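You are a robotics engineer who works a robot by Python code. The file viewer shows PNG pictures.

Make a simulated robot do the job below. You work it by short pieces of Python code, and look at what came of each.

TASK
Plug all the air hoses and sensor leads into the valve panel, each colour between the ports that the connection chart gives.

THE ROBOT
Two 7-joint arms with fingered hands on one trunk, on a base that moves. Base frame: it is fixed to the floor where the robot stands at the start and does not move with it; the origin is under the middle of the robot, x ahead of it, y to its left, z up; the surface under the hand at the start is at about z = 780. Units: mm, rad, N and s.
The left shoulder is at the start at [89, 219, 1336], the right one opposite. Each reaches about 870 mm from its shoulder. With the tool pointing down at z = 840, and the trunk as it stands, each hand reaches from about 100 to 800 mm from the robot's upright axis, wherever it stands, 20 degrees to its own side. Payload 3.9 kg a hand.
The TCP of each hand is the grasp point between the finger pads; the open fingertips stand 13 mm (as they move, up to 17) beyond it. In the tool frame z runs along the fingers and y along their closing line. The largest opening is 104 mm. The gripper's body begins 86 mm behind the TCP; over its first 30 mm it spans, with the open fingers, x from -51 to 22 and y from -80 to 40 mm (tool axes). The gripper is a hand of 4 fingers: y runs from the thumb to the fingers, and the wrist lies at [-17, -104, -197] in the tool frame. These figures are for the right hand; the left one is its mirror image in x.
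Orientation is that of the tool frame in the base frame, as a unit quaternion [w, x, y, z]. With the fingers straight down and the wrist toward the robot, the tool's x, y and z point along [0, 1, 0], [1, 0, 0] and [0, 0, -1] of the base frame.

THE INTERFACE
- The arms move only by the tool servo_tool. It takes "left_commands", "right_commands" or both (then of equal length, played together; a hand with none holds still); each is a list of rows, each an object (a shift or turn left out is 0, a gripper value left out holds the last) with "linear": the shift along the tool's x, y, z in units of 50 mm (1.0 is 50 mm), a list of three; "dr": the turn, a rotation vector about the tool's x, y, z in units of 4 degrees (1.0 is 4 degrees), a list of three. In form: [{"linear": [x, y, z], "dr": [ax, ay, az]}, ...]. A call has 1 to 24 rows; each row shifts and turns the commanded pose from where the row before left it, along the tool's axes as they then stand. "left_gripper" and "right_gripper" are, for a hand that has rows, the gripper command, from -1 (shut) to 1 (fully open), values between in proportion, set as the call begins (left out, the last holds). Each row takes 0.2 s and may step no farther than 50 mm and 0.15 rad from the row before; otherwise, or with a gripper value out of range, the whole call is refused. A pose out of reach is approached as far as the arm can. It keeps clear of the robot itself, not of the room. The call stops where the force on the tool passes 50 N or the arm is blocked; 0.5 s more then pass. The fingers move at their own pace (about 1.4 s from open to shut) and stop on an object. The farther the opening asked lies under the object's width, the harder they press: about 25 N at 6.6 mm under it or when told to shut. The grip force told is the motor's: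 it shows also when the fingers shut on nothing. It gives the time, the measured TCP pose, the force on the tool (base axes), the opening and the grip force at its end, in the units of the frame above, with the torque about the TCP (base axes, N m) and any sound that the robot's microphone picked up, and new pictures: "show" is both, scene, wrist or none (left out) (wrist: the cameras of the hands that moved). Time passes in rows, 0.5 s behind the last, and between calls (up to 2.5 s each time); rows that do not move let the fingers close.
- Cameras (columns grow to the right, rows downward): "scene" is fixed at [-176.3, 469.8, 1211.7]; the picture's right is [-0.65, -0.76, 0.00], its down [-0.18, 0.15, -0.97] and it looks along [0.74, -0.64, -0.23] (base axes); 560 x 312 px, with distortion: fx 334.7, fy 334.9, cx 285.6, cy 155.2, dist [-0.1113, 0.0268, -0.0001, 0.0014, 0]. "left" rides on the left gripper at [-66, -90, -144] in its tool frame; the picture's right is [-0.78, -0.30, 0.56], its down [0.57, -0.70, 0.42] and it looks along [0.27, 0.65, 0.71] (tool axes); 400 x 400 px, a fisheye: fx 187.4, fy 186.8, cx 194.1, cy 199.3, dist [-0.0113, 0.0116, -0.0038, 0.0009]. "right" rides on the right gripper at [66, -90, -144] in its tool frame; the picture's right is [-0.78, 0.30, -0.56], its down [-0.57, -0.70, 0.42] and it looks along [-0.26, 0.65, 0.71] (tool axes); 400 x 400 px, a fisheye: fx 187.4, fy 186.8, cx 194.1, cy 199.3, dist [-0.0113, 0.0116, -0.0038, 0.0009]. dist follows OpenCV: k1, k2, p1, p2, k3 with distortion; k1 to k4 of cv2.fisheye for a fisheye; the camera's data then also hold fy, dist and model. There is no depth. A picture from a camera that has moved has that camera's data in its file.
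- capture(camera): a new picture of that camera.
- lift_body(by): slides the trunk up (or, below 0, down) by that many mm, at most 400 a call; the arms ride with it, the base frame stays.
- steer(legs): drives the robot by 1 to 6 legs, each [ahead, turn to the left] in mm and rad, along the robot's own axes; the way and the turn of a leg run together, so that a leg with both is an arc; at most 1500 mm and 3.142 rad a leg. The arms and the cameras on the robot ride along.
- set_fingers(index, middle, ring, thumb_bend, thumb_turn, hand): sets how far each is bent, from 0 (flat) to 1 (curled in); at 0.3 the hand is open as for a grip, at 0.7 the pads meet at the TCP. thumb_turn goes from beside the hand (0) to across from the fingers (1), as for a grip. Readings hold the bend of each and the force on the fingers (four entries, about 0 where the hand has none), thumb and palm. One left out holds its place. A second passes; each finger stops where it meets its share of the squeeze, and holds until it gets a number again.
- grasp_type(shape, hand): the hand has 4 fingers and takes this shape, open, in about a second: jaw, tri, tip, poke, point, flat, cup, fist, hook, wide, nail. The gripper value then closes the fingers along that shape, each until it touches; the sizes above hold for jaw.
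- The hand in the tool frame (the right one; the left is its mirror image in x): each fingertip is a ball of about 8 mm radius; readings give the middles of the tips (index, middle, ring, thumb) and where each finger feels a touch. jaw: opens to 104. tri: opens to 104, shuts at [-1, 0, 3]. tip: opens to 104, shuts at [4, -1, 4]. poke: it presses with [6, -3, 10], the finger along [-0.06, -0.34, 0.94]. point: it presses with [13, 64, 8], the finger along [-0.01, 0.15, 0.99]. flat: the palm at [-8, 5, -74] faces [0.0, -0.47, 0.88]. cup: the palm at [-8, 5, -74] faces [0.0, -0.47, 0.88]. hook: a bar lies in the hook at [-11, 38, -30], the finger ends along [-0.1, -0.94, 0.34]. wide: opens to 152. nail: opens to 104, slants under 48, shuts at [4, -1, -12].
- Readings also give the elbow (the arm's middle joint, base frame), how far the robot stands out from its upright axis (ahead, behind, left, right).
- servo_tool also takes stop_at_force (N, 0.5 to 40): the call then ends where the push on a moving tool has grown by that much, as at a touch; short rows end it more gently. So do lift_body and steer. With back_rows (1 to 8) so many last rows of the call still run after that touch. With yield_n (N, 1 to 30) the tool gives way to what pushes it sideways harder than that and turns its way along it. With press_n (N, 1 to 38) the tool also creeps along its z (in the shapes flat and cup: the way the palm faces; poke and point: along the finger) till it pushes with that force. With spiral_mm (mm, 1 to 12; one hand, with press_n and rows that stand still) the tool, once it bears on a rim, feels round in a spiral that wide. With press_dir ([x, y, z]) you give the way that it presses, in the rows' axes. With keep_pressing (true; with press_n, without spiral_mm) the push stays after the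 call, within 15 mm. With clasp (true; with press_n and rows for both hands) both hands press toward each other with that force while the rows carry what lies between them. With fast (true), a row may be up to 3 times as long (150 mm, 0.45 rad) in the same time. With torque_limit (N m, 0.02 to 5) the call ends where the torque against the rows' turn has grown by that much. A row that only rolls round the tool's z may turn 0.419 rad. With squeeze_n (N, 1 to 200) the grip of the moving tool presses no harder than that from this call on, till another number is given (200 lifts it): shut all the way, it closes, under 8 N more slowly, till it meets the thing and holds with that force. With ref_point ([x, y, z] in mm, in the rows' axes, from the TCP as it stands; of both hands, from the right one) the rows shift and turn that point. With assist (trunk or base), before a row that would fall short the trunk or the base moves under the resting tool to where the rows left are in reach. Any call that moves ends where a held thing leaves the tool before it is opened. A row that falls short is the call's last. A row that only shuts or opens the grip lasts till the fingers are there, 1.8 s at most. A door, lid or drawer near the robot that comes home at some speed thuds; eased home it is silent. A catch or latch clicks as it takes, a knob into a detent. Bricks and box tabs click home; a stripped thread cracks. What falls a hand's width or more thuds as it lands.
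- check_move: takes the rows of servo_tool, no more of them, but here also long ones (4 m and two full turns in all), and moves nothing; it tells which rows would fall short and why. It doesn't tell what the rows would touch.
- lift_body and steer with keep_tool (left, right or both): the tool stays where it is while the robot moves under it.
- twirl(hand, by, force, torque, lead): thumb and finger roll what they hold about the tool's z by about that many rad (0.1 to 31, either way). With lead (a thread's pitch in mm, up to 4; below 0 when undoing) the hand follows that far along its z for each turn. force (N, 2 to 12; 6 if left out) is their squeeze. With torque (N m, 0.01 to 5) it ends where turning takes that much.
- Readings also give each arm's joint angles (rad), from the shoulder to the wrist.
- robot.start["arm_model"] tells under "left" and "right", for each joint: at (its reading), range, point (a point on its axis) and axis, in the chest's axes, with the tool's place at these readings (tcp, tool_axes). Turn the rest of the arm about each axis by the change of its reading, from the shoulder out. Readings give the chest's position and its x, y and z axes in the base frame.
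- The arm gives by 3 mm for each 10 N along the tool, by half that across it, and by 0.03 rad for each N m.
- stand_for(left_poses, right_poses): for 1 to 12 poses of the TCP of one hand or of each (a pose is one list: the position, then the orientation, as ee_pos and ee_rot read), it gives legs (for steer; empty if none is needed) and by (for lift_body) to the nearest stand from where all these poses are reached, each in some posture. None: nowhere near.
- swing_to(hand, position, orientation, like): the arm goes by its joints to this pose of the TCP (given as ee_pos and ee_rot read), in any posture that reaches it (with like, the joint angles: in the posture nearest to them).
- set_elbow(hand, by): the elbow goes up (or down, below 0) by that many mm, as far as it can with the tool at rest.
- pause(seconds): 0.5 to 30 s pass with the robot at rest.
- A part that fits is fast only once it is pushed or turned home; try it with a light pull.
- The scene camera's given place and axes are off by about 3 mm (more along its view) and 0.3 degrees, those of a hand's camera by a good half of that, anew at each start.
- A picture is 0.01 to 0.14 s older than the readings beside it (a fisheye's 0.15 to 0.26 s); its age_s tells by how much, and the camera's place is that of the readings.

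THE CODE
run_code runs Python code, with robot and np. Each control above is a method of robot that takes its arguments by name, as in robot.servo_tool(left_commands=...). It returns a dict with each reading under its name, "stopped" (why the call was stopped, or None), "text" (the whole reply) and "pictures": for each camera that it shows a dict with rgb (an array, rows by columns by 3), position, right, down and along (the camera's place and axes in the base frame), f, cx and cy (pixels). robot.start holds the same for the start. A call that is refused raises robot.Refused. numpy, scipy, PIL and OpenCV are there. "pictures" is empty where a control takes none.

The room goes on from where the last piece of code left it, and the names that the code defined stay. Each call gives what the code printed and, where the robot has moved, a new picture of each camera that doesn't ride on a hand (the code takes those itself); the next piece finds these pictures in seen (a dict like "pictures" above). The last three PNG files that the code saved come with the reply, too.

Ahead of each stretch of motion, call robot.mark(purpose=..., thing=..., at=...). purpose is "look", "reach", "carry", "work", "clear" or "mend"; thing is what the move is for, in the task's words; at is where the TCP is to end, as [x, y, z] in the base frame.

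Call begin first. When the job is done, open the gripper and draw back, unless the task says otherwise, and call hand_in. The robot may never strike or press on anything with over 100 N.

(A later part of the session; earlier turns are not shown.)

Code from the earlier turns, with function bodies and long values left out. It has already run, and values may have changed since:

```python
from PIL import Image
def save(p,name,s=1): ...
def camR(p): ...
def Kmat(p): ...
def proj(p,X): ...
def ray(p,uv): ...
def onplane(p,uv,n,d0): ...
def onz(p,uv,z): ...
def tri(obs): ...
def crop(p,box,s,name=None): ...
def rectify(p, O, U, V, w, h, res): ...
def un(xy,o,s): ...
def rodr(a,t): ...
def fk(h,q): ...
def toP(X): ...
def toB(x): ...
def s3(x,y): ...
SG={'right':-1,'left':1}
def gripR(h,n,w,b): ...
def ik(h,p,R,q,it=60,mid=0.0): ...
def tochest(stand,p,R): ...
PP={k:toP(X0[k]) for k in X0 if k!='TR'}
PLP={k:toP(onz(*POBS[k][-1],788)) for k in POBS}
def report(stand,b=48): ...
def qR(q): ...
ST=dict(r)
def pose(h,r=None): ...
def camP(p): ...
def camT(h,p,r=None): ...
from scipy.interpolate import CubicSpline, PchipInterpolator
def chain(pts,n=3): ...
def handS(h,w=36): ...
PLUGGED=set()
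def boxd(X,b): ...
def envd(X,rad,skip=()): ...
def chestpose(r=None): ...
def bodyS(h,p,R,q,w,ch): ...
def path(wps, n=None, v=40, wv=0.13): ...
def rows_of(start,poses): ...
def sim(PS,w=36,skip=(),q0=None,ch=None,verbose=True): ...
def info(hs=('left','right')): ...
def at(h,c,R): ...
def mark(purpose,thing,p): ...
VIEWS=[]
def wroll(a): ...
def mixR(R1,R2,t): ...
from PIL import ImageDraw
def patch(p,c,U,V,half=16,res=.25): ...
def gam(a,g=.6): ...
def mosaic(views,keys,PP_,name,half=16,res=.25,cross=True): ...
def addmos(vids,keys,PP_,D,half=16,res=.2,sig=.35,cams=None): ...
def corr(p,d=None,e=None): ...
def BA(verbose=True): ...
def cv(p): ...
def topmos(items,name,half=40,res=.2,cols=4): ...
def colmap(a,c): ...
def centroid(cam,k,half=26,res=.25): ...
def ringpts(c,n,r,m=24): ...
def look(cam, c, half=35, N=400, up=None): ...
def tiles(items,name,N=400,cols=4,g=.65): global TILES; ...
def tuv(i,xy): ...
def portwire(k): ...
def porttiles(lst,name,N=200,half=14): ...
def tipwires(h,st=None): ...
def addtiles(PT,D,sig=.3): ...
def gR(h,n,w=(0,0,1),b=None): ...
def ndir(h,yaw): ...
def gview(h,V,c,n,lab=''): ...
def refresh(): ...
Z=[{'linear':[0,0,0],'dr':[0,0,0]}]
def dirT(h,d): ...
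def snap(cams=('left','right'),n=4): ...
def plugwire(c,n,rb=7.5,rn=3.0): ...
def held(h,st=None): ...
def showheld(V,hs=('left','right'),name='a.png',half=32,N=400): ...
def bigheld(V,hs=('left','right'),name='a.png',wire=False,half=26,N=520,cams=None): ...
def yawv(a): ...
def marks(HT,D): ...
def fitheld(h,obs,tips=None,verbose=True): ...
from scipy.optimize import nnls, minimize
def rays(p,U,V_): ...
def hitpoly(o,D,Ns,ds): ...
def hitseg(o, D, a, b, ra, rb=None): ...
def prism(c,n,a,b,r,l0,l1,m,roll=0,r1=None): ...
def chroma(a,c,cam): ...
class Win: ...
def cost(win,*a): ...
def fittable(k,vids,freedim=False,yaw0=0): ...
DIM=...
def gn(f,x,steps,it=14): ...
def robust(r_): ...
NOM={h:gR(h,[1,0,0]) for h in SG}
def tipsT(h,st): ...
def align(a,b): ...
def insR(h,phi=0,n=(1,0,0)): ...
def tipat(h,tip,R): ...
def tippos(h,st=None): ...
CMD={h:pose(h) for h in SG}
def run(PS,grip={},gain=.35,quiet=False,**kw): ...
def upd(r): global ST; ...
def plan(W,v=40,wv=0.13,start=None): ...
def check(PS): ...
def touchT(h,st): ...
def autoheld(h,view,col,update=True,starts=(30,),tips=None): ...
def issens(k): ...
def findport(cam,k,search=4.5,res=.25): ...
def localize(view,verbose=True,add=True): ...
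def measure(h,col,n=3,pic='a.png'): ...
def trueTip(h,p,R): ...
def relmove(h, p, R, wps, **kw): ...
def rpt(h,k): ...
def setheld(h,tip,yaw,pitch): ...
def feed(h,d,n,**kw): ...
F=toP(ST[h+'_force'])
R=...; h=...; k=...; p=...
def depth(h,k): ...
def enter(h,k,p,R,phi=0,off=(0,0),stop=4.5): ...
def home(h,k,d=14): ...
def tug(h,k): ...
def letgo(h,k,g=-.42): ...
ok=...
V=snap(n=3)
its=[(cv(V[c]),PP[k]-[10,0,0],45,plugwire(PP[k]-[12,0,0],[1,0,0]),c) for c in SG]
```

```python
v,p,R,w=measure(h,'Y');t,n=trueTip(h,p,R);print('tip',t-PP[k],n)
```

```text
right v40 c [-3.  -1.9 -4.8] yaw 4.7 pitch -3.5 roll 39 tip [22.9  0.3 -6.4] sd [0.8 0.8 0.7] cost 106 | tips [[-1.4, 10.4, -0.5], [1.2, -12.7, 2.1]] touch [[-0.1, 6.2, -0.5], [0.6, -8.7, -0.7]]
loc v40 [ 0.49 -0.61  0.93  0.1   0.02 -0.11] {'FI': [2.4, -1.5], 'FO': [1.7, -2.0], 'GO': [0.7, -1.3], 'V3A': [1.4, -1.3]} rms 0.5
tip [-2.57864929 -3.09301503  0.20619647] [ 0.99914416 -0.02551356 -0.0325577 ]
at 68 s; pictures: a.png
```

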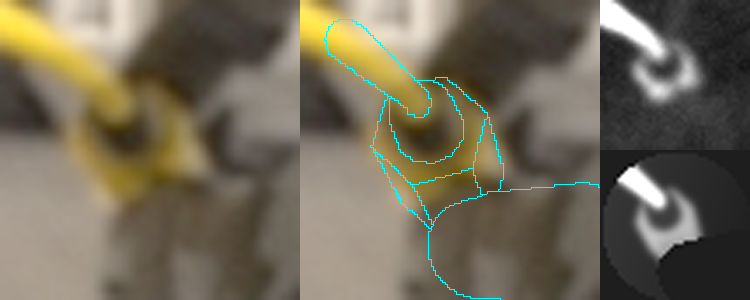

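```python
r=feed(h,[-1.5,2.0,-.3],1);rpt(h,k)
def spiral(h,k,mm=4,F=9):
    r=upd(robot.servo_tool(**{h+'_commands':Z*3},press_n=F,press_dir=dirT(h,[1,0,0]),spiral_mm=mm))
    p,R=pose(h);Fm=toP(ST[h+'_force']);CMD[h]=(p-Fm*np.array([.45,.3,.3]),R);rpt(h,k);return r
t0=ST['time'];r=spiral(h,k,4,14);print(ST['time']-t0)
V=snap(n=3)
its=[(cv(V[c]),PP[k]-[10,0,0],45,plugwire(PP[k]-[12,0,0],[1,0,0]),c) for c in SG];tiles(its,'c.png',N=400)
```

```text
right tip-port (reading) [-2.8  0.2 -1.9] n [ 0.999 -0.025 -0.033] F [-0.  -0.2 -0.9] T [-0.02 -0.04  0.  ] gf 11.5 ff [21.5, 0.0, 0.1, 0.1, 18.7, 0.1] touch [[6.0, 6.0, 3.9], None, None, [2.2, -7.9, 3.6]]
>> the right tool went since the first touch: [7.5, 0.8, 1.5]
>> stopped in row 3 (right hand): it sank and bears again, or is held from two sides; the commanded pose is now the measured one
right tip-port (reading) [ 7.  -0.1 -0.1] n [ 0.998 -0.04  -0.054] F [-2.2 -0.4  1.1] T [-0.04  0.03  0.02] gf 24.3 ff [20.3, 0.1, 0.0, 0.2, 21.0, 0.1] touch [[6.7, 3.7, 4.7], None, None, [2.2, -7.1, 3.1]]
3.5
at 72 s; pictures: scene, c.png
```

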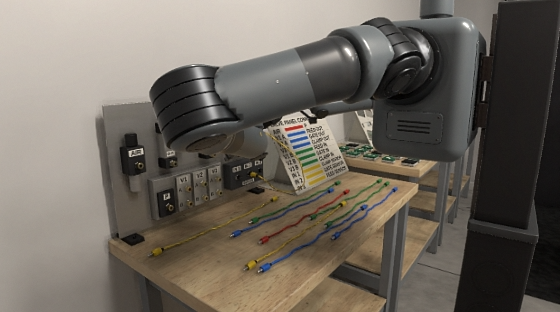

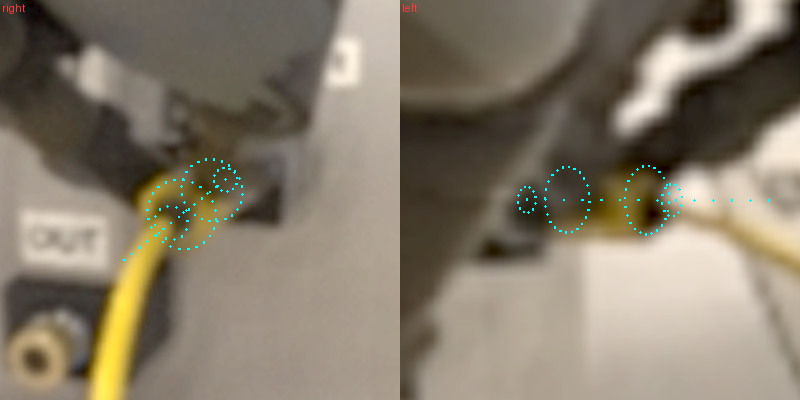

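```python
ok=home(h,k,13)
print(ok)
if ok: print(tug(h,k))
V=snap(n=3)
its=[(cv(V[c]),PP[k]-[10,0,0],45,plugwire(PP[k]-[12,0,0],[1,0,0]),c) for c in SG];tiles(its,'c.png',N=400)
```

```text
right tip-port (reading) [16.7  0.8  5.7] n [ 0.998 -0.036 -0.053] F [-8.9  0.3  6.2] T [-0.04  0.07 -0.05] gf 5.3 ff [0.1, 0.0, 0.0, 0.1, 13.2, 0.1] touch [None, None, None, [1.8, -5.3, 7.6]]
False
at 74 s; pictures: scene, c.png
```

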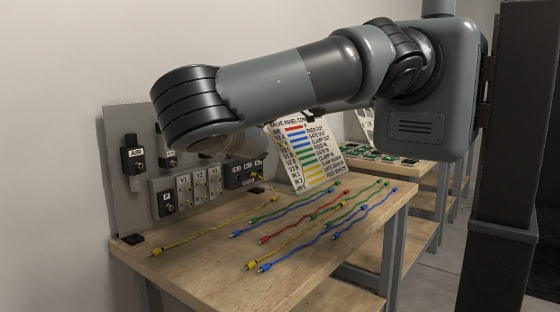

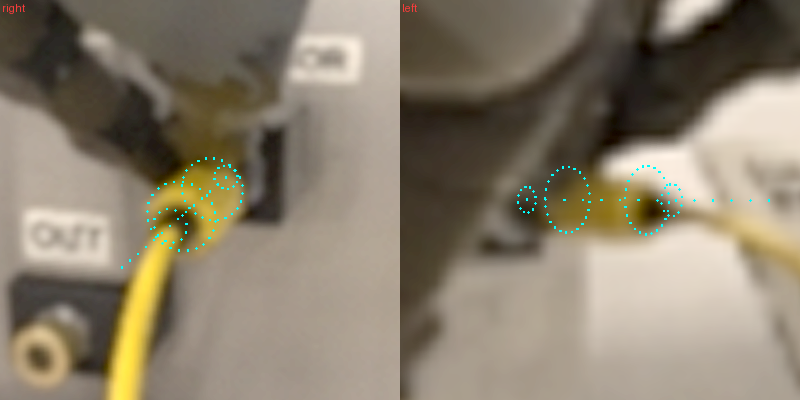

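```python
pc,Rc=CMD[h]
mark('mend','grip the yellow plug anew at GATE SENSOR',pc+[-16,0,0])
r=run({h:[(pc+[-7,0,1],Rc),(pc+[-14,0,2],Rc),(pc+[-18,0,2],Rc)]+[(pc+[-18,0,2],Rc)]*2},grip={h:-.42},gain=.7);info([h])
V=snap(n=4)
for c in SG: localize(V[c])
def tcam(view):
    cam=corr(view)
    if 'true' not in view: return cam
    p,R=view['tool'];p2,R2=view['true'];Re=R2@R.T;c=dict(cam);c['position']=p2+Re@(cam['position']-p)
    for k_ in ['right','down','along']: c[k_]=Re@cam[k_]
    return c
def fitseat(k,views,col,pic=None):
    dm=DIM['Y' if col=='Y' else 'A'];wins=[Win(tcam(v),PP[k]-[13,0,0],col,half=21) for v in views]
    def f(x):
        n=np.array([1,x[1],x[2]]);n/=np.linalg.norm(n);c=PP[k]+[2,x[6],x[7]]+n*(x[0]-14);res=[]
        for w in wins:
            r_,reg=w.model(c,n,x[3],x[4:6],dm);res+=[robust(r_),[np.sqrt(reg/.06)]]
        return np.r_[np.concatenate(res),x[1]/.1,x[2]/.1,x[4]/.5,x[5]/.5,x[6]/.5,x[7]/.5]
    x,e,C=gn(f,[0,0,0,.5,0,-.2,0,0],[.5,.02,.02,.08,.04,.04,.3,.3]);f(x)
    print(k,'front face past port face %.1f +-%.1f'%(x[0],np.sqrt(C[0,0])),'yaw %.1f pitch %.1f roll %.0f'%tuple(np.degrees(x[1:4])),x[6:].round(1),'cost %.0f'%e)
    return [w.pic(260) for w in wins]
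a=fitseat('GS',[V['left'],V['right']],'Y');b=fitseat('IN2',[V['left'],V['right']],'Y')
Image.fromarray(np.vstack([np.hstack(a),np.hstack(b)])).save('a.png')
its=[(tcam(V[c]),PP[kk]-[10,0,0],40,plugwire(PP[kk]-[12,0,0],[1,0,0])[:2],c) for kk in ['GS','IN2'] for c in SG];tiles(its,'c.png',N=400)
```

```text
right end err [ 5.9  1.2 -7. ] [-0.17  0.16 -0.08]
right pinch [ 695.1 -360.5 1034.2] F [-0.2  0.   0.9] w 32.0 gf 0.0 tips [8.6, 22.9, 3.9] [-0.5, -24.8, 3.7] ff [0.0, 0.1, 0.1, 0.1, 0.0, 0.0] q [ 0.63  1.22 -0.87  2.09  0.45 -0.51 -0.03]
loc v46 [ 0.28 -0.33  0.69  0.1  -0.03 -0.04] {'FI': [0.9, -1.2], 'FO': [1.0, -1.5], 'GO': [0.5, -0.9]} rms 0.2
loc v45 [-1.2  -1.02  1.01  0.03  0.02 -0.09] {'CI': [0.9, -1.5], 'CO': [1.0, -1.2], 'CS': [1.1, -1.0], 'GO': [2.5, -0.5], 'P': [0.6, -0.5], 'V1A': [1.3, -0.7], 'V1B': [1.4, -0.1], 'V2A': [1.4, -0.4], 'V2B': [1.6, 0.1], 'V3A': [1.7, -0.1], 'V3B': [1.8, 0.3]} rms 0.3
GS front face past port face -2.2 +-0.4 yaw -0.0 pitch 1.7 roll 31 [-0.5  0.4] cost 162
IN2 front face past port face 4.0 +-0.4 yaw -2.8 pitch 5.0 roll 51 [-1.3  0.5] cost 691
at 75 s; pictures: scene, a.png, c.png
```

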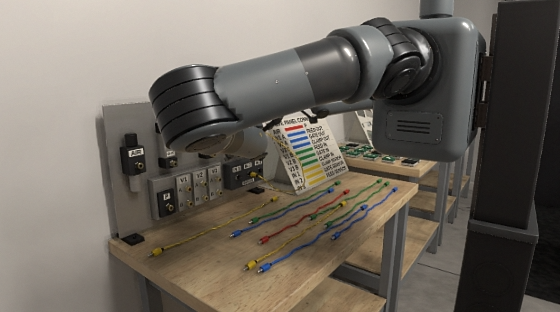

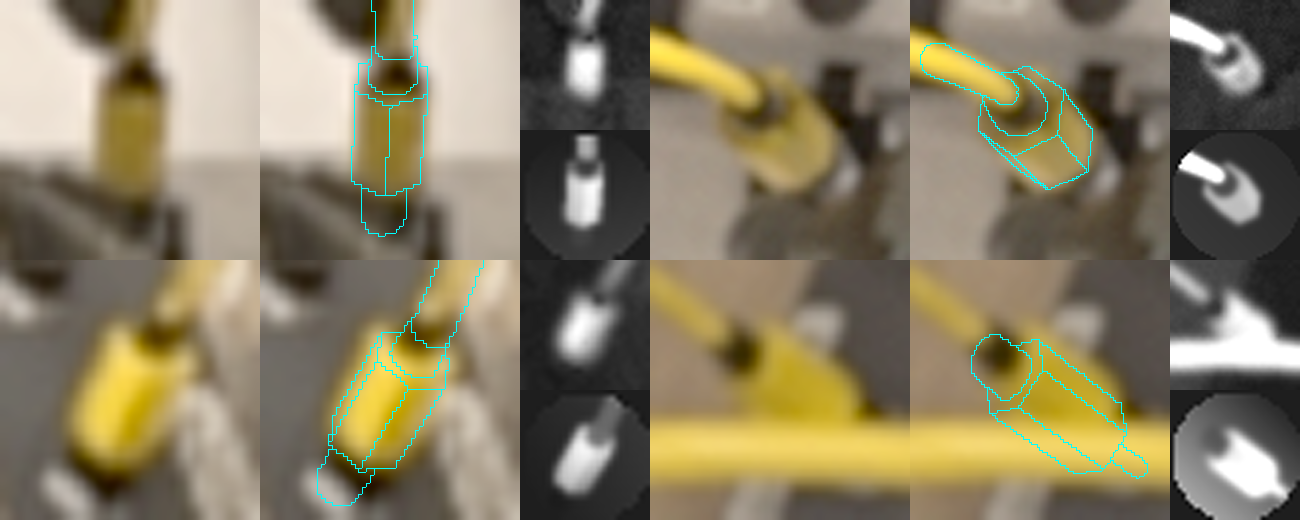

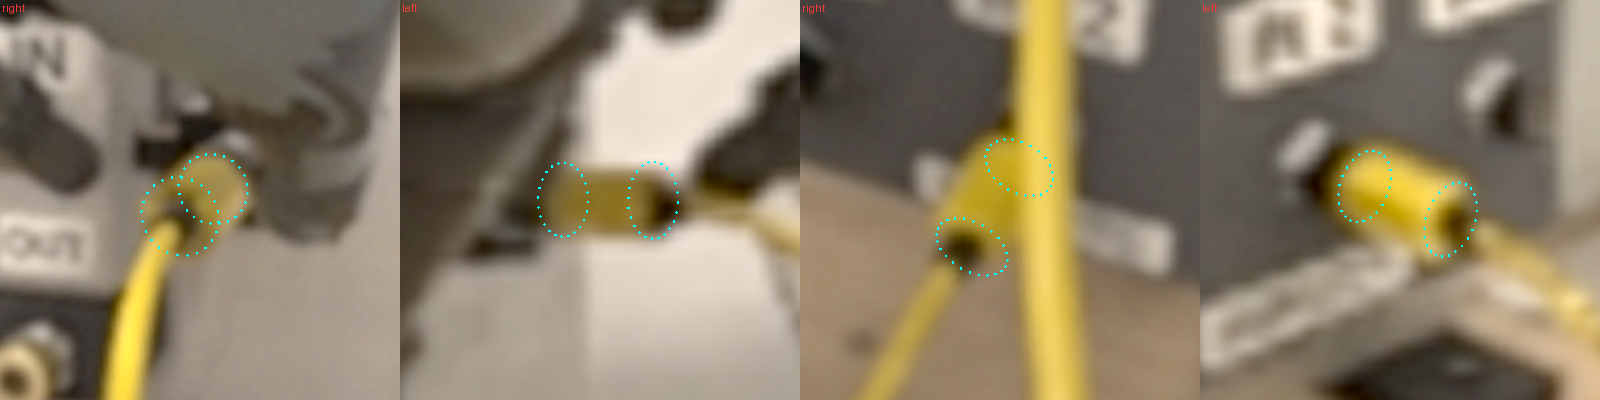

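```python
p,R=V['right']['true']
PS=relmove(h,p,R,[at(h,PP[k]+[-16.5,0,-1.0],NOM[h])],v=6);r=run(PS,gain=0);info([h])
r=run({h:[CMD[h]]*2},grip={h:-1},gain=0);info([h]);print(ST['right_touch'])
setheld(h,[28.3,0,1],0,0)
rpt(h,k)
```

```text
right end err [-2.4 -2.4  0.7] [ 0.16  0.13 -0.09]
right pinch [ 694.1 -367.1 1026.3] F [-0.5  0.5  0.7] w 31.1 gf 0.0 tips [8.6, 22.9, 3.9] [0.3, -24.3, 3.0] ff [0.1, 0.1, 0.0, 0.1, 0.1, 0.1] q [ 0.7   1.31 -0.97  2.06  0.64 -0.32 -0.18]
right end err [-2.  -3.8  0.1] [ 0.18  0.26 -0.34]
right pinch [ 694.5 -368.4 1025.7] F [-1.7 -2.2 -1.1] w 10.1 gf 24.9 tips [8.1, 11.6, 4.0] [-2.7, -10.5, 2.3] ff [22.7, 0.0, 0.0, 0.0, 24.3, 0.0] q [ 0.7   1.31 -0.97  2.06  0.64 -0.32 -0.18]
[[6.0, 7.8, 2.6], None, None, [-1.0, -5.1, 2.5]]
right tip-port (reading) [ 9.5 -3.6 -0.7] n [ 1.    -0.005 -0.005] F [-1.7 -2.2 -1.1] T [ 0.02 -0.04 -0.11] gf 24.9 ff [22.7, 0.0, 0.0, 0.0, 24.3, 0.0] touch [[6.0, 7.8, 2.6], None, None, [-1.0, -5.1, 2.5]]
at 78 s; pictures: scene
```

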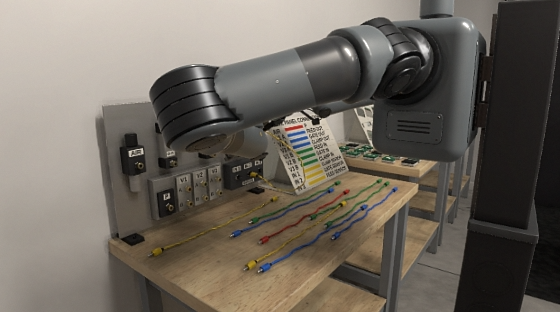

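```python
mark('work','plug the yellow lead into GATE SENSOR',CMD[h][0]+[4,0,0])
if ST['right_touch'][0] is not None and ST['right_touch'][3] is not None:
    r=feed(h,[13,0,0],7,stop_at_force=24);rpt(h,k)
    ok='snap' in r['text']
    if ok: print(tug(h,k))
V=snap(n=3)
its=[(cv(V[c]),PP[k]-[10,0,0],45,plugwire(PP[k]-[12,0,0],[1,0,0])[:2],c) for c in SG];tiles(its,'c.png',N=400)
```

```text
>> heard: snap
right tip-port (reading) [15.  -0.3  0.7] n [ 1.    -0.    -0.007] F [-17.7  -3.9  -0.2] T [-0.02  0.07 -0.08] gf 25.1 ff [25.0, 0.1, 0.1, 0.0, 27.9, 0.0] touch [[6.1, 7.2, 3.6], None, None, [1.1, -5.9, 1.8]]
right tip-port (reading) [11.5 -2.2 -1.2] n [ 1.    -0.001 -0.005] F [-0.5 -1.6  0.7] T [ 0.05  0.01 -0.09] gf 25.1 ff [21.6, 0.0, 0.1, 0.0, 23.7, 0.1] touch [[6.3, 6.7, 3.0], None, None, [-1.0, -6.2, 1.9]]
right tip-port (reading) [11.  -2.6 -1.1] n [ 1.    -0.002 -0.004] F [ 4.1 -1.9  0. ] T [-0.01  0.   -0.11] gf 25.1 ff [20.8, 0.0, 0.0, 0.0, 22.2, 0.0] touch [[5.7, 6.8, 3.5], None, None, [-2.1, -5.2, 1.9]]
True
at 81 s; pictures: scene, c.png
```

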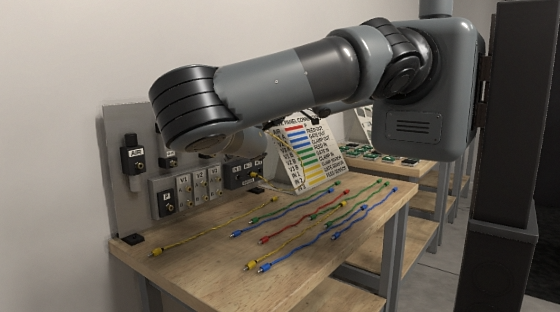

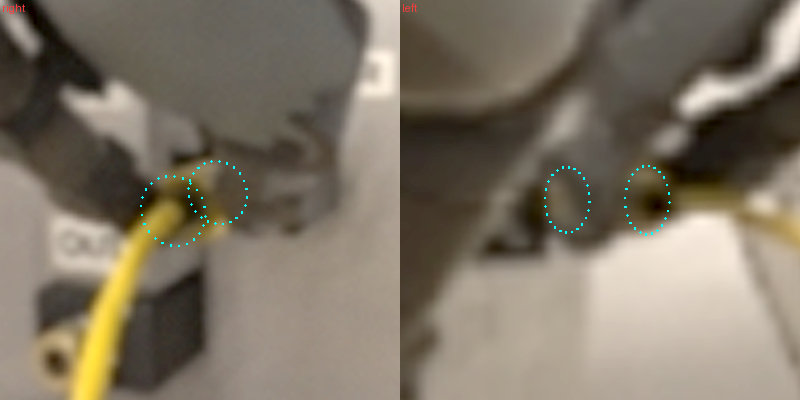

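```python
mark('clear','yellow sensor lead at GATE SENSOR',CMD[h][0]+[-60,0,70])
letgo(h,k)
pc,Rc=CMD['right']
PLP['Y2L']=np.array([636.6,104.6,787.5])
W={'right':[(pc+[-18,0,25],Rc),(pc+[-55,-10,60],Rc),at('right',[610,-330,1080],gR('right',yawv(-20)))],
   'left':[at('left',[615,0,930],gR('left',yawv(45)))]}
PS=plan(W,v=30);q=sim(PS,30);t=check(PS)
if 'short' not in t:
    mark('reach','second yellow sensor lead, left plug',PS['left'][-1][0])
    r=run(PS,grip={'left':-.45});info()
    V=snap(('left','right','scene'),n=3)
    for c in SG: localize(V[c])
    save(V['left'],'a.png',2.5);save(V['right'],'b.png',2.5)
```

```text
open 29.4
right n 8 ikerr 0 margin (np.float64(0.09), 6, 4) q [ 0.6   1.18 -0.85  2.42  0.18 -1.02  0.3 ] [('GS', (6.8, 0, 10)), ('Gcyl', (27.5, 0, 0)), ('Gsens', (29.2, 0, 0)), ('GI', (30.8, 0, 36))]
left n 8 ikerr 0 margin (np.float64(0.32), 1, 4) q [ 0.42  1.11 -1.05  2.1  -0.32 -1.03  0.71] [('CO', (79.0, 6, 0)), ('CS', (86.4, 4, 36)), ('mani', (87.0, 7, 0)), ('V1A', (89.1, 5, 0))]
arm-arm (162, 0)
check: every row is in reach
right end err [-0.6  0.6  1.1] [ 0.18 -0.12  0.07]
left end err [-0.6  0.   1.9] [ 0.23  0.04 -0.03]
left pinch [614.4   0.1 931.9] F [ 0.5  0.2 -0.2] w 29.1 gf 0.2 tips [-8.7, 20.9, 3.8] [-0.8, -22.9, 2.9] ff [0.1, 0.0, 0.0, 0.1, 0.1, 0.0] q [ 0.43  1.12 -1.05  2.11 -0.31 -1.04  0.71]
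right pinch [ 609.4 -329.4 1081.1] F [0.4 0.  0.8] w 30.0 gf 0.0 tips [9.0, 20.7, 4.6] [-0.3, -24.1, 3.3] ff [0.0, 0.0, 0.0, 0.1, 0.0, 0.0] q [ 0.6   1.18 -0.85  2.43  0.18 -1.03  0.31]
loc v50 [ 0.26  1.88  0.26  0.09 -0.02  0.07] {'FI': [-1.8, -0.1], 'FO': [-1.9, -1.1], 'GI': [-2.3, -0.4], 'GO': [-2.3, -0.6], 'V3A': [-2.7, -0.4]} rms 0.4
loc v49 [-0.07  0.3   0.13  0.16 -0.05 -0.09] {'FI': [0.4, 0.3], 'FO': [-0.1, 0.5], 'GI': [1.2, 0.2], 'GO': [0.9, 0.6], 'P': [-0.6, -0.5], 'V1A': [-0.0, -0.0], 'V1B': [-0.4, 0.1], 'V2A': [-0.3, 0.2], 'V2B': [-0.4, 0.2], 'V3A': [-0.0, 0.2], 'V3B': [-0.4, 0.7]} rms 0.3
at 85 s; pictures: scene, a.png, b.png
```

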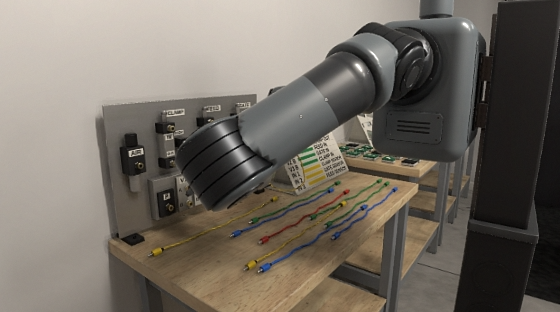

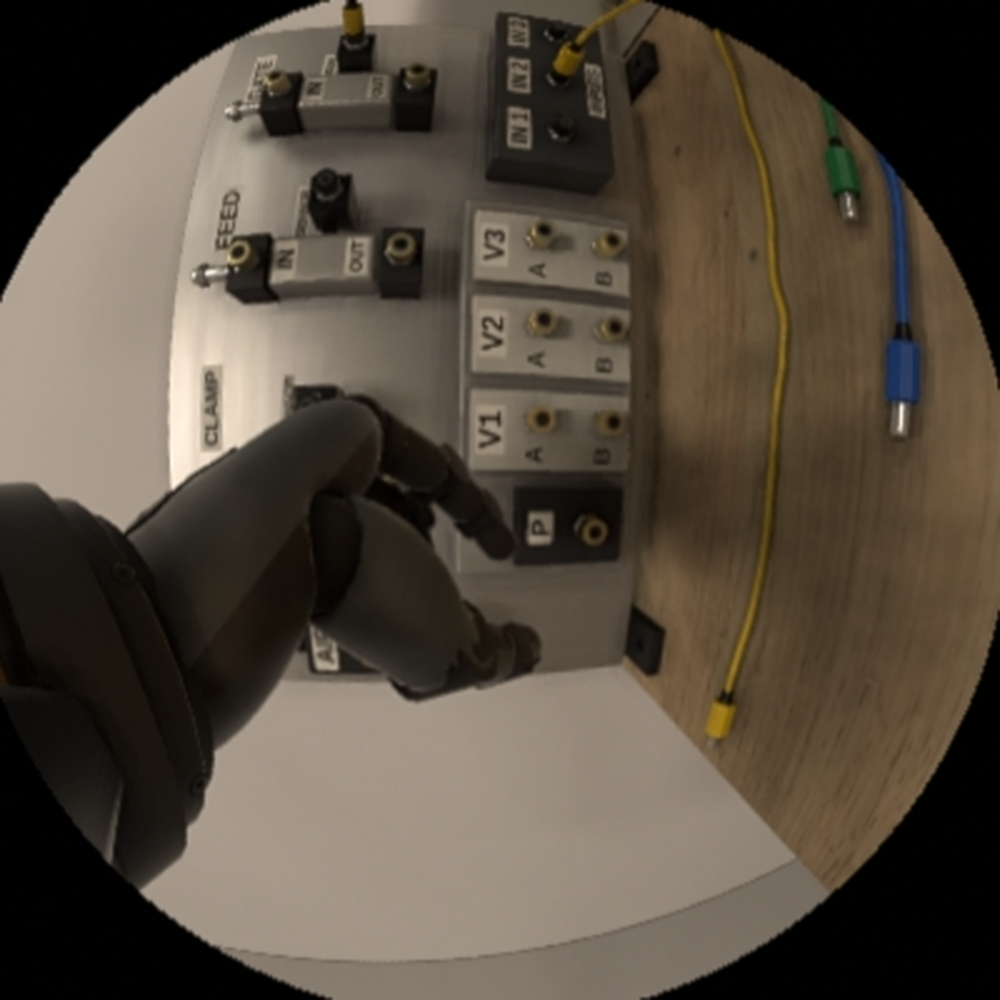

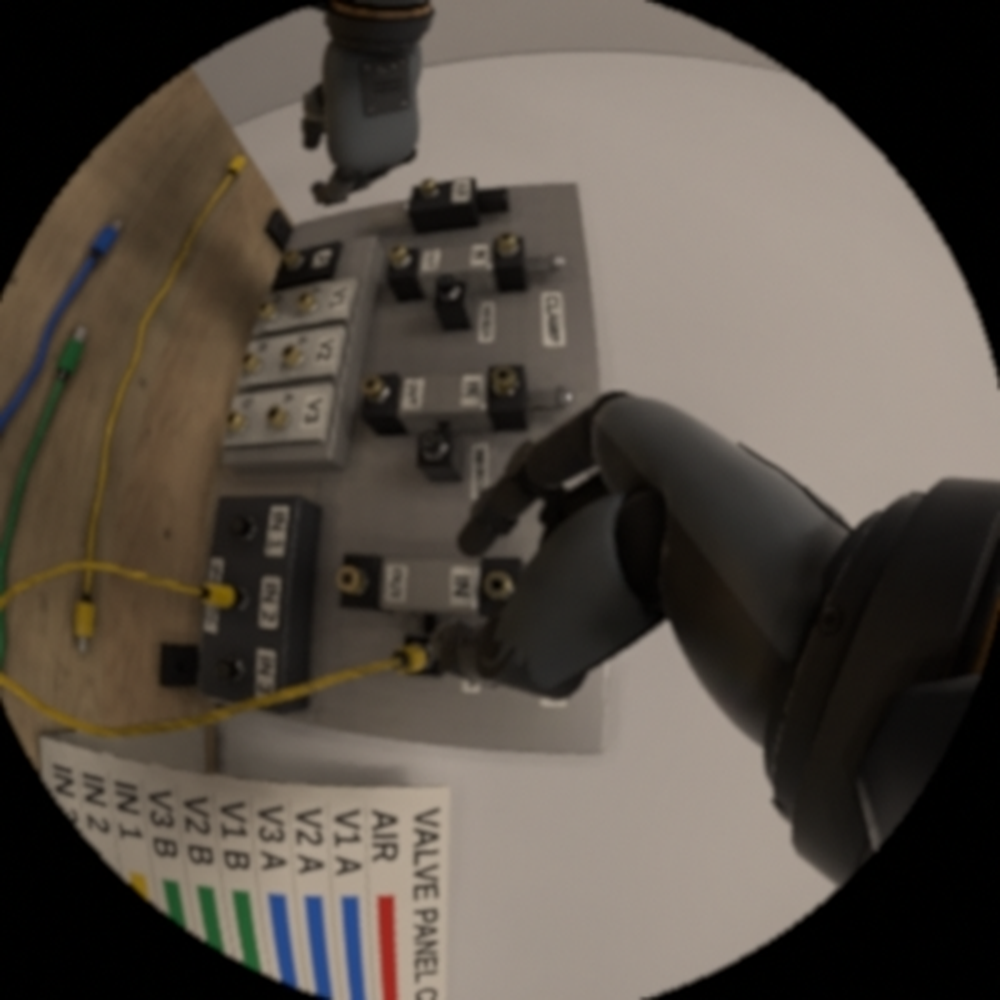

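```python
def elastica(a,da,b,db,L=440,Lg=120,N=22,init=None):
    # a,b: cable roots; da,db: directions in which the cable leaves the plugs
    l=L/N;a=np.array(a,float);b=np.array(b,float);da=np.array(da,float);db=np.array(db,float)
    if init is None:
        t=np.linspace(0,1,N+1)[:,None];m=L*.42
        init=(1-t)**3*a+3*(1-t)**2*t*(a+da*m+[0,3,-25])+3*(1-t)*t*t*(b+db*m+[0,-3,-25])+t**3*b
    def res(x):
        X=np.vstack([a,x.reshape(-1,3),b]);E=np.diff(X,axis=0);ln=np.linalg.norm(E,axis=1);T=np.vstack([da,E/ln[:,None],-db])
        wt=np.ones(N+1);wt[0]=wt[-1]=2
        return X,E,ln,T,wt
    def fg(x):
        X,E,ln,T,wt=res(x);dT=np.diff(T,axis=0);kb=Lg**3/l/l
        e=.5*kb*np.sum(wt*np.sum(dT**2,1))+X[:,2].sum()+.5*30*np.sum((ln-l)**2)
        pen=np.maximum(783-X[:,2],0);pen2=np.maximum(X[:,0]-705,0);e+=.5*5*np.sum(pen**2+pen2**2)
        gT=kb*(wt[:-1,None]*dT[:-1]-wt[1:,None]*dT[1:]);t=T[1:-1]
        gE=(gT-t*np.sum(gT*t,1)[:,None])/ln[:,None]+30*(ln-l)[:,None]*t
        g=np.zeros_like(X);g[1:]+=gE;g[:-1]-=gE;g[:,2]+=1-5*pen;g[:,0]+=5*pen2
        return e,g[1:-1].ravel()
    s=minimize(fg,init[1:-1].ravel(),jac=True,method='L-BFGS-B',options=dict(maxiter=3000,maxfun=5000,ftol=1e-12))
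    return res(s.x)[0]
def loop(k1,k2,Lg=120,L=440): return elastica(PP[k1]-[31,0,0],[-1,0,0],PP[k2]-[31,0,0],[-1,0,0],L,Lg)
def drawcurves(view,curves,s=2.5):
    cam=tcam(view);im=Image.fromarray(cam['rgb']).resize((int(cam['rgb'].shape[1]*s),int(cam['rgb'].shape[0]*s)),Image.BICUBIC);d=ImageDraw.Draw(im)
    for X,col in curves:
        for x,y in (proj(cam,X)+.5)*s: d.ellipse([x-2,y-2,x+2,y+2],fill=col)
    return im
cur=[(loop('IN2','GS',Lg),c) for Lg,c in [(80,(255,0,0)),(110,(0,255,255)),(150,(255,0,255))]]
for X,c in cur: print(X[::2].round().astype(int).tolist())
a=drawcurves(VIEWS[45],cur).crop((330,100,830,600));b=drawcurves(VIEWS[50],cur).crop((0,400,500,900));c=drawcurves(VIEWS[46],cur).crop((50,200,550,700))
Image.fromarray(np.hstack([np.array(x) for x in (a,b,c)])).save('a.png')
```

```text
[[682, -339, 874], [646, -338, 859], [617, -341, 831], [586, -354, 811], [556, -379, 816], [544, -398, 848], [552, -402, 886], [570, -397, 922], [592, -388, 955], [616, -378, 986], [645, -369, 1013], [682, -365, 1027]]
[[682, -339, 874], [644, -339, 866], [606, -341, 853], [567, -347, 847], [532, -357, 860], [513, -367, 893], [517, -374, 931], [538, -375, 965], [569, -373, 991], [604, -370, 1009], [642, -367, 1022], [682, -365, 1027]]
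[[682, -339, 874], [643, -339, 870], [603, -340, 864], [564, -343, 866], [530, -348, 883], [509, -355, 915], [511, -362, 953], [531, -366, 986], [564, -367, 1008], [602, -367, 1021], [642, -366, 1026], [682, -365, 1027]]
at 85 s; pictures: a.png
```

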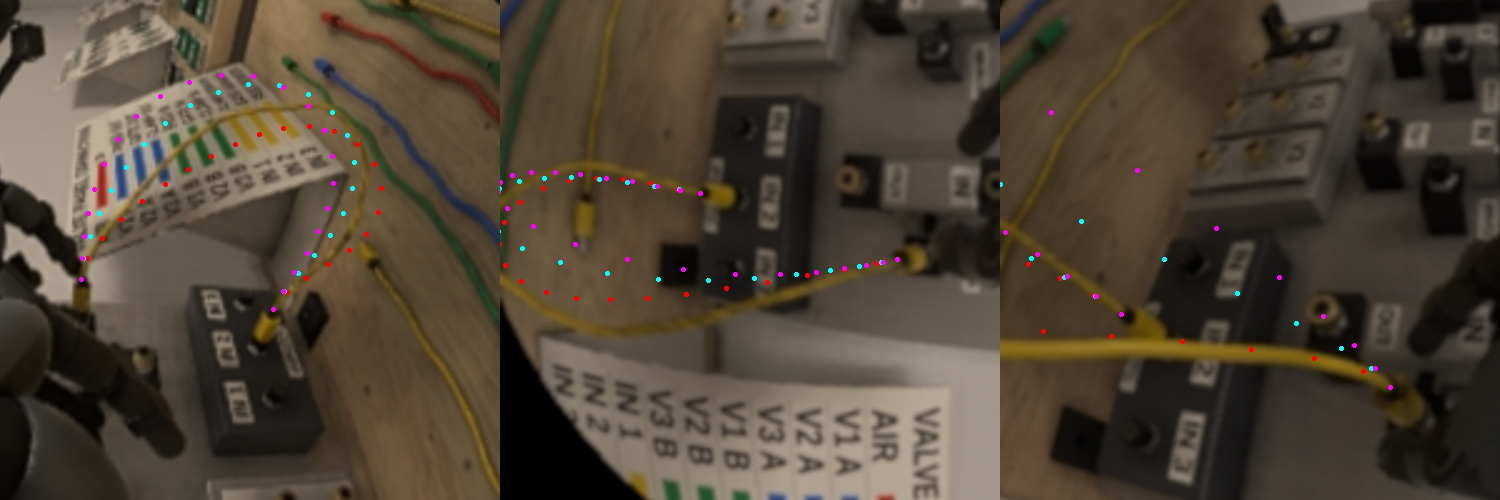

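```python
PAIRS={'y0':('IN2','GS'),'yF':('FS','IN3'),'yC':('CS','IN1'),'r':('AIR','P'),'gF':('V1B','FI'),'gG':('V2B','GI'),'gC':('CI','V3B'),'bF':('V1A','FO'),'bG':('V2A','GO'),'bC':('CO','V3A')}
def fine(X,m=4): t=np.arange(len(X));return CubicSpline(t,X,axis=0)(np.linspace(0,t[-1],m*(len(X)-1)+1))
LOOP={n:fine(loop(*PAIRS[n],Lg=92 if n[0]=='y' else 100)) for n in PAIRS}
LOOP['y0'][:,1]-=22*np.sin(np.linspace(0,np.pi,len(LOOP['y0'])))**2*np.linspace(0,1.6,len(LOOP['y0']))
dist_end=np.minimum(np.arange(89),88-np.arange(89))*5.
def softcost(X,rad,n):
    d=(np.linalg.norm(LOOP[n][:,None]-X[None],axis=2)-rad[None]).min(1)-3
    pen=np.maximum(6-d,0);return float((pen*(60/(dist_end+30))**1.5).max())
def plugd(X,rad,k):
    p=PP[k];du=np.maximum(np.maximum(p[0]-31-X[:,0],X[:,0]-730),0);dr=np.hypot(X[:,1]-p[1],X[:,2]-p[2])-8
    return float((np.hypot(du,np.maximum(dr,0))-rad).min())
ch=chestpose();OPT={};keep=set(PLUGGED);PLUGGED.clear()
qn={'left':np.array([.7,.9,-1.1,1.6,0,-.4,.3]),'right':np.array([.7,.9,-1.1,1.6,0,-.4,0.])}
for n,pr in PAIRS.items():
    for k in pr:
        o=[]
        for h in SG:
            for phi in range(-75,61,15):
                R=gR(h,[1,0,0],[0,SG[h]*np.sin(np.radians(phi)),np.cos(np.radians(phi))]);p,_=at(h,PP[k]-[13,0,0],R)
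                q,e,mg,_=ik(h,ch[1].T@(p-ch[0]),ch[1].T@R,qn[h],mid=.03)
                X,rad,nh=bodyS(h,p,R,q,26,ch);D=envd(X,rad,(k,));dm=min(v.min() for v in D.values())
                if dm<2: continue
                base=(6 if e>1 or q[3]<.5 else 0)+max(0,8-dm)*.7+abs(phi)/30
                c={m:softcost(X,rad,m)+sum(max(0,5-plugd(X,rad,kk))*5 for kk in PAIRS[m] if kk!=k) for m in PAIRS if m!=n}
                c['own']=max(0,5-plugd(X,rad,pr[0] if k==pr[1] else pr[1]))*5
                o.append((h,phi,base,c,round(dm),round(e)))
        OPT[k]=o
PLUGGED.update(keep)
def bestend(k,h,done):
    c=[(o[2]+sum(o[3][m] for m in done),o[1],o[4],o[5]) for o in OPT[k] if o[0]==h]
    return min(c) if c else (999,0,0,0)
def hosecost(n,done):
    a,b=PAIRS[n];r_=[]
    for ha,hb,x in [('left','right',0),('right','left',4)]:
        A,B_=bestend(a,ha,done),bestend(b,hb,done);r_.append((A[0]**1.5+B_[0]**1.5+x,(a,ha[0],A[1],round(A[0],1),A[3]),(b,hb[0],B_[1],round(B_[0],1),B_[3])))
    return min(r_)
from functools import lru_cache
def solve(done0,first=None):
    names=[n for n in PAIRS if n not in done0]
    @lru_cache(None)
    def f(done):
        rest=[n for n in names if n not in done]
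        if not rest: return 0,()
        if first and len(done)-len(done0)<len(first): rest=[n for n in rest if n.startswith(first[len(done)-len(done0)])]
        o=[]
        for n in rest:
            c=hosecost(n,done);t=f(frozenset(done|{n}));o.append((c[0]+t[0],((n,)+c[1:],)+t[1]))
        return min(o)
    r_=f(frozenset(done0));print(first,round(r_[0]));[print('  ',x) for x in r_[1]]
solve({'y0'});solve({'y0'},['y','g','b']);solve({'y0'},['g','b']);solve({'y0'},['b','g'])
```

```text
None 19
   ('r', ('AIR', 'l', 0, 0.0, 0), ('P', 'r', 0, 0.0, 0))
   ('gF', ('V1B', 'l', 0, 0.0, 0), ('FI', 'r', 0, 0.0, 0))
   ('yC', ('CS', 'l', 0, 0.0, 0), ('IN1', 'r', -15, 0.5, 0))
   ('gC', ('CI', 'l', 0, 0.0, 0), ('V3B', 'r', 0, 0.0, 0))
   ('gG', ('V2B', 'l', 30, 1.0, 0), ('GI', 'r', 0, 0.0, 0))
   ('bG', ('V2A', 'l', -30, 1.0, 0), ('GO', 'r', -60, 2.0, 0))
   ('bF', ('V1A', 'l', 15, 0.5, 0), ('FO', 'r', -45, 2.7, 0))
   ('bC', ('CO', 'r', -45, 1.7, 0), ('V3A', 'l', -60, 2.0, 0))
   ('yF', ('FS', 'l', 0, 0.3, 0), ('IN3', 'r', 0, 0.0, 0))
['y', 'g', 'b'] 25
   ('yC', ('CS', 'l', 0, 0.0, 0), ('IN1', 'r', -15, 0.5, 0))
   ('gG', ('V2B', 'l', 30, 1.0, 0), ('GI', 'r', 0, 0.0, 0))
   ('bG', ('V2A', 'l', -30, 1.0, 0), ('GO', 'r', -60, 2.0, 0))
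   ('r', ('AIR', 'l', 0, 0.0, 0), ('P', 'r', -30, 1.0, 0))
   ('gC', ('CI', 'r', 0, 0.0, 0), ('V3B', 'l', -15, 0.5, 0))
   ('gF', ('V1B', 'l', 0, 0.4, 0), ('FI', 'r', 0, 0.0, 0))
   ('bF', ('V1A', 'l', 15, 0.5, 0), ('FO', 'r', -45, 2.7, 0))
   ('bC', ('CO', 'r', -45, 1.7, 0), ('V3A', 'l', -60, 2.0, 0))
   ('yF', ('FS', 'l', 0, 0.3, 0), ('IN3', 'r', 0, 0.0, 0))
['g', 'b'] 24
   ('gG', ('V2B', 'l', 0, 0.0, 0), ('GI', 'r', 0, 0.0, 0))
   ('bG', ('V2A', 'l', 0, 0.0, 0), ('GO', 'r', -60, 2.0, 0))
   ('r', ('AIR', 'l', 0, 0.0, 0), ('P', 'r', 0, 0.0, 0))
   ('gC', ('CI', 'r', 0, 0.0, 0), ('V3B', 'l', 0, 0.0, 0))
   ('yC', ('CS', 'l', 0, 0.3, 0), ('IN1', 'r', -60, 2.0, 0))
   ('gF', ('V1B', 'l', 0, 0.4, 0), ('FI', 'r', 0, 0.0, 0))
   ('bF', ('V1A', 'l', 15, 0.5, 0), ('FO', 'r', -45, 2.7, 0))
   ('bC', ('CO', 'r', -45, 1.7, 0), ('V3A', 'l', -60, 2.0, 0))
   ('yF', ('FS', 'l', 0, 0.3, 0), ('IN3', 'r', 0, 0.0, 0))
['b', 'g'] 95
   ('bG', ('V2A', 'l', 0, 0.0, 0), ('GO', 'r', 0, 0.0, 0))
   ('gG', ('V2B', 'r', -75, np.float64(16.9), 0), ('GI', 'l', 0, 0.0, 0))
   ('r', ('AIR', 'l', 0, 0.0, 0), ('P', 'r', 0, 0.0, 0))
   ('gC', ('CI', 'r', 0, 0.0, 0), ('V3B', 'l', 0, 0.0, 0))
   ('yC', ('CS', 'l', 0, 0.3, 0), ('IN1', 'r', -60, 2.0, 0))
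   ('gF', ('V1B', 'l', 0, 0.4, 0), ('FI', 'r', 0, 0.0, 0))
   ('bF', ('V1A', 'l', 15, 0.5, 0), ('FO', 'r', -45, 2.7, 0))
   ('bC', ('CO', 'r', -45, 1.7, 0), ('V3A', 'l', -60, 2.0, 0))
   ('yF', ('FS', 'l', 0, 0.3, 0), ('IN3', 'r', 0, 0.0, 0))
at 85 s; pictures: none, as the robot has not moved
```

```python
def pen(X,rad,n):
    d=(np.linalg.norm(LOOP[n][:,None]-X[None],axis=2)-rad[None]).min(1)-3;i=int(d.argmin());return round(float(d[i])),i
for k,c,ls in [('G1L',PLP['G1L'],['y0','yC']),('B1L',PLP['B1L'],['y0','yC','gG','gF','gC']),('RL',PLP['RL'],['y0','yC','gG','bG']),('Y2R',PLP['Y2R'],['y0']),('Y2R',PLP['Y2R']+[0,70,0],['y0']),('G1R',PLP['G1R'],['y0']),('B1R',PLP['B1R'],['y0'])]:
    h='left' if k[-1]=='L' else 'right'
    for b in [48,40]:
        R=gR(h,ndir(h,0),wroll(-3),b);p,_=at(h,c+[0,0,1],R);q,e,mg,_=ik(h,ch[1].T@(p-ch[0]),ch[1].T@R,np.array([.7,.3,-1.2,1.3,0,-1.4,1.]),mid=.03)
        X,rad,nh=bodyS(h,p,R,q,26,ch);D=envd(X,rad,('table',));kk=min(D,key=lambda x:D[x].min())
        print(k,b,{n:pen(X,rad,n) for n in ls},kk,round(D[kk].min()),'ik',round(e),round(mg,2))
for n in ['yC','gG','gF']: print(n,LOOP[n][::8].round().astype(int).tolist())
ims=[rectify(cv(v),[720,160,785],[0,-1,0],[-1,0,0],1060,450,.75) for v in [1,4,21]]
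Image.fromarray(gam(np.vstack(ims),.8)).save('a.png')
```

```text
G1L 48 {'y0': (18, 34), 'yC': (-7, 64)} IN2 98 ik 0 0.26
G1L 40 {'y0': (18, 36), 'yC': (-14, 68)} V3B 99 ik 0 0.3
B1L 48 {'y0': (102, 30), 'yC': (-12, 51), 'gG': (7, 21), 'gF': (-16, 36), 'gC': (-11, 58)} V2B 119 ik 0 0.4
B1L 40 {'y0': (109, 31), 'yC': (-13, 44), 'gG': (11, 20), 'gF': (-19, 37), 'gC': (-13, 62)} V2B 118 ik 0 0.42
RL 48 {'y0': (149, 36), 'yC': (66, 51), 'gG': (75, 28), 'bG': (65, 33)} V2B 205 ik 0 0.38
RL 40 {'y0': (151, 37), 'yC': (65, 50), 'gG': (76, 28), 'bG': (68, 31)} V2B 204 ik 0 0.42
Y2R 48 {'y0': (-6, 6)} IN2 12 ik 0 0.4
Y2R 40 {'y0': (-9, 5)} IN2 8 ik 0 0.41
Y2R 48 {'y0': (31, 7)} IN2 37 ik 0 0.34
Y2R 40 {'y0': (23, 7)} IN2 32 ik 0 0.36
G1R 48 {'y0': (88, 47)} chart 27 ik 0 0.65
G1R 40 {'y0': (96, 42)} chart 27 ik 0 0.71
B1R 48 {'y0': (43, 45)} chart 46 ik 0 0.52
B1R 40 {'y0': (54, 46)} chart 46 ik 0 0.53
yC [[682, -74, 1027], [645, -76, 1012], [619, -79, 982], [601, -87, 947], [587, -99, 911], [578, -120, 878], [574, -150, 851], [578, -187, 837], [591, -224, 838], [614, -255, 849], [644, -275, 865], [682, -282, 874]]
gG [[682, -128, 845], [643, -136, 843], [610, -158, 843], [585, -188, 852], [571, -220, 870], [568, -250, 897], [572, -273, 930], [582, -290, 965], [597, -302, 1001], [617, -310, 1035], [645, -315, 1064], [682, -317, 1078]]
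gF [[682, -68, 845], [643, -72, 841], [605, -85, 839], [573, -107, 847], [551, -131, 869], [545, -152, 902], [551, -166, 939], [566, -173, 975], [586, -175, 1010], [612, -174, 1041], [644, -172, 1066], [682, -171, 1078]]
at 85 s; pictures: a.png
```

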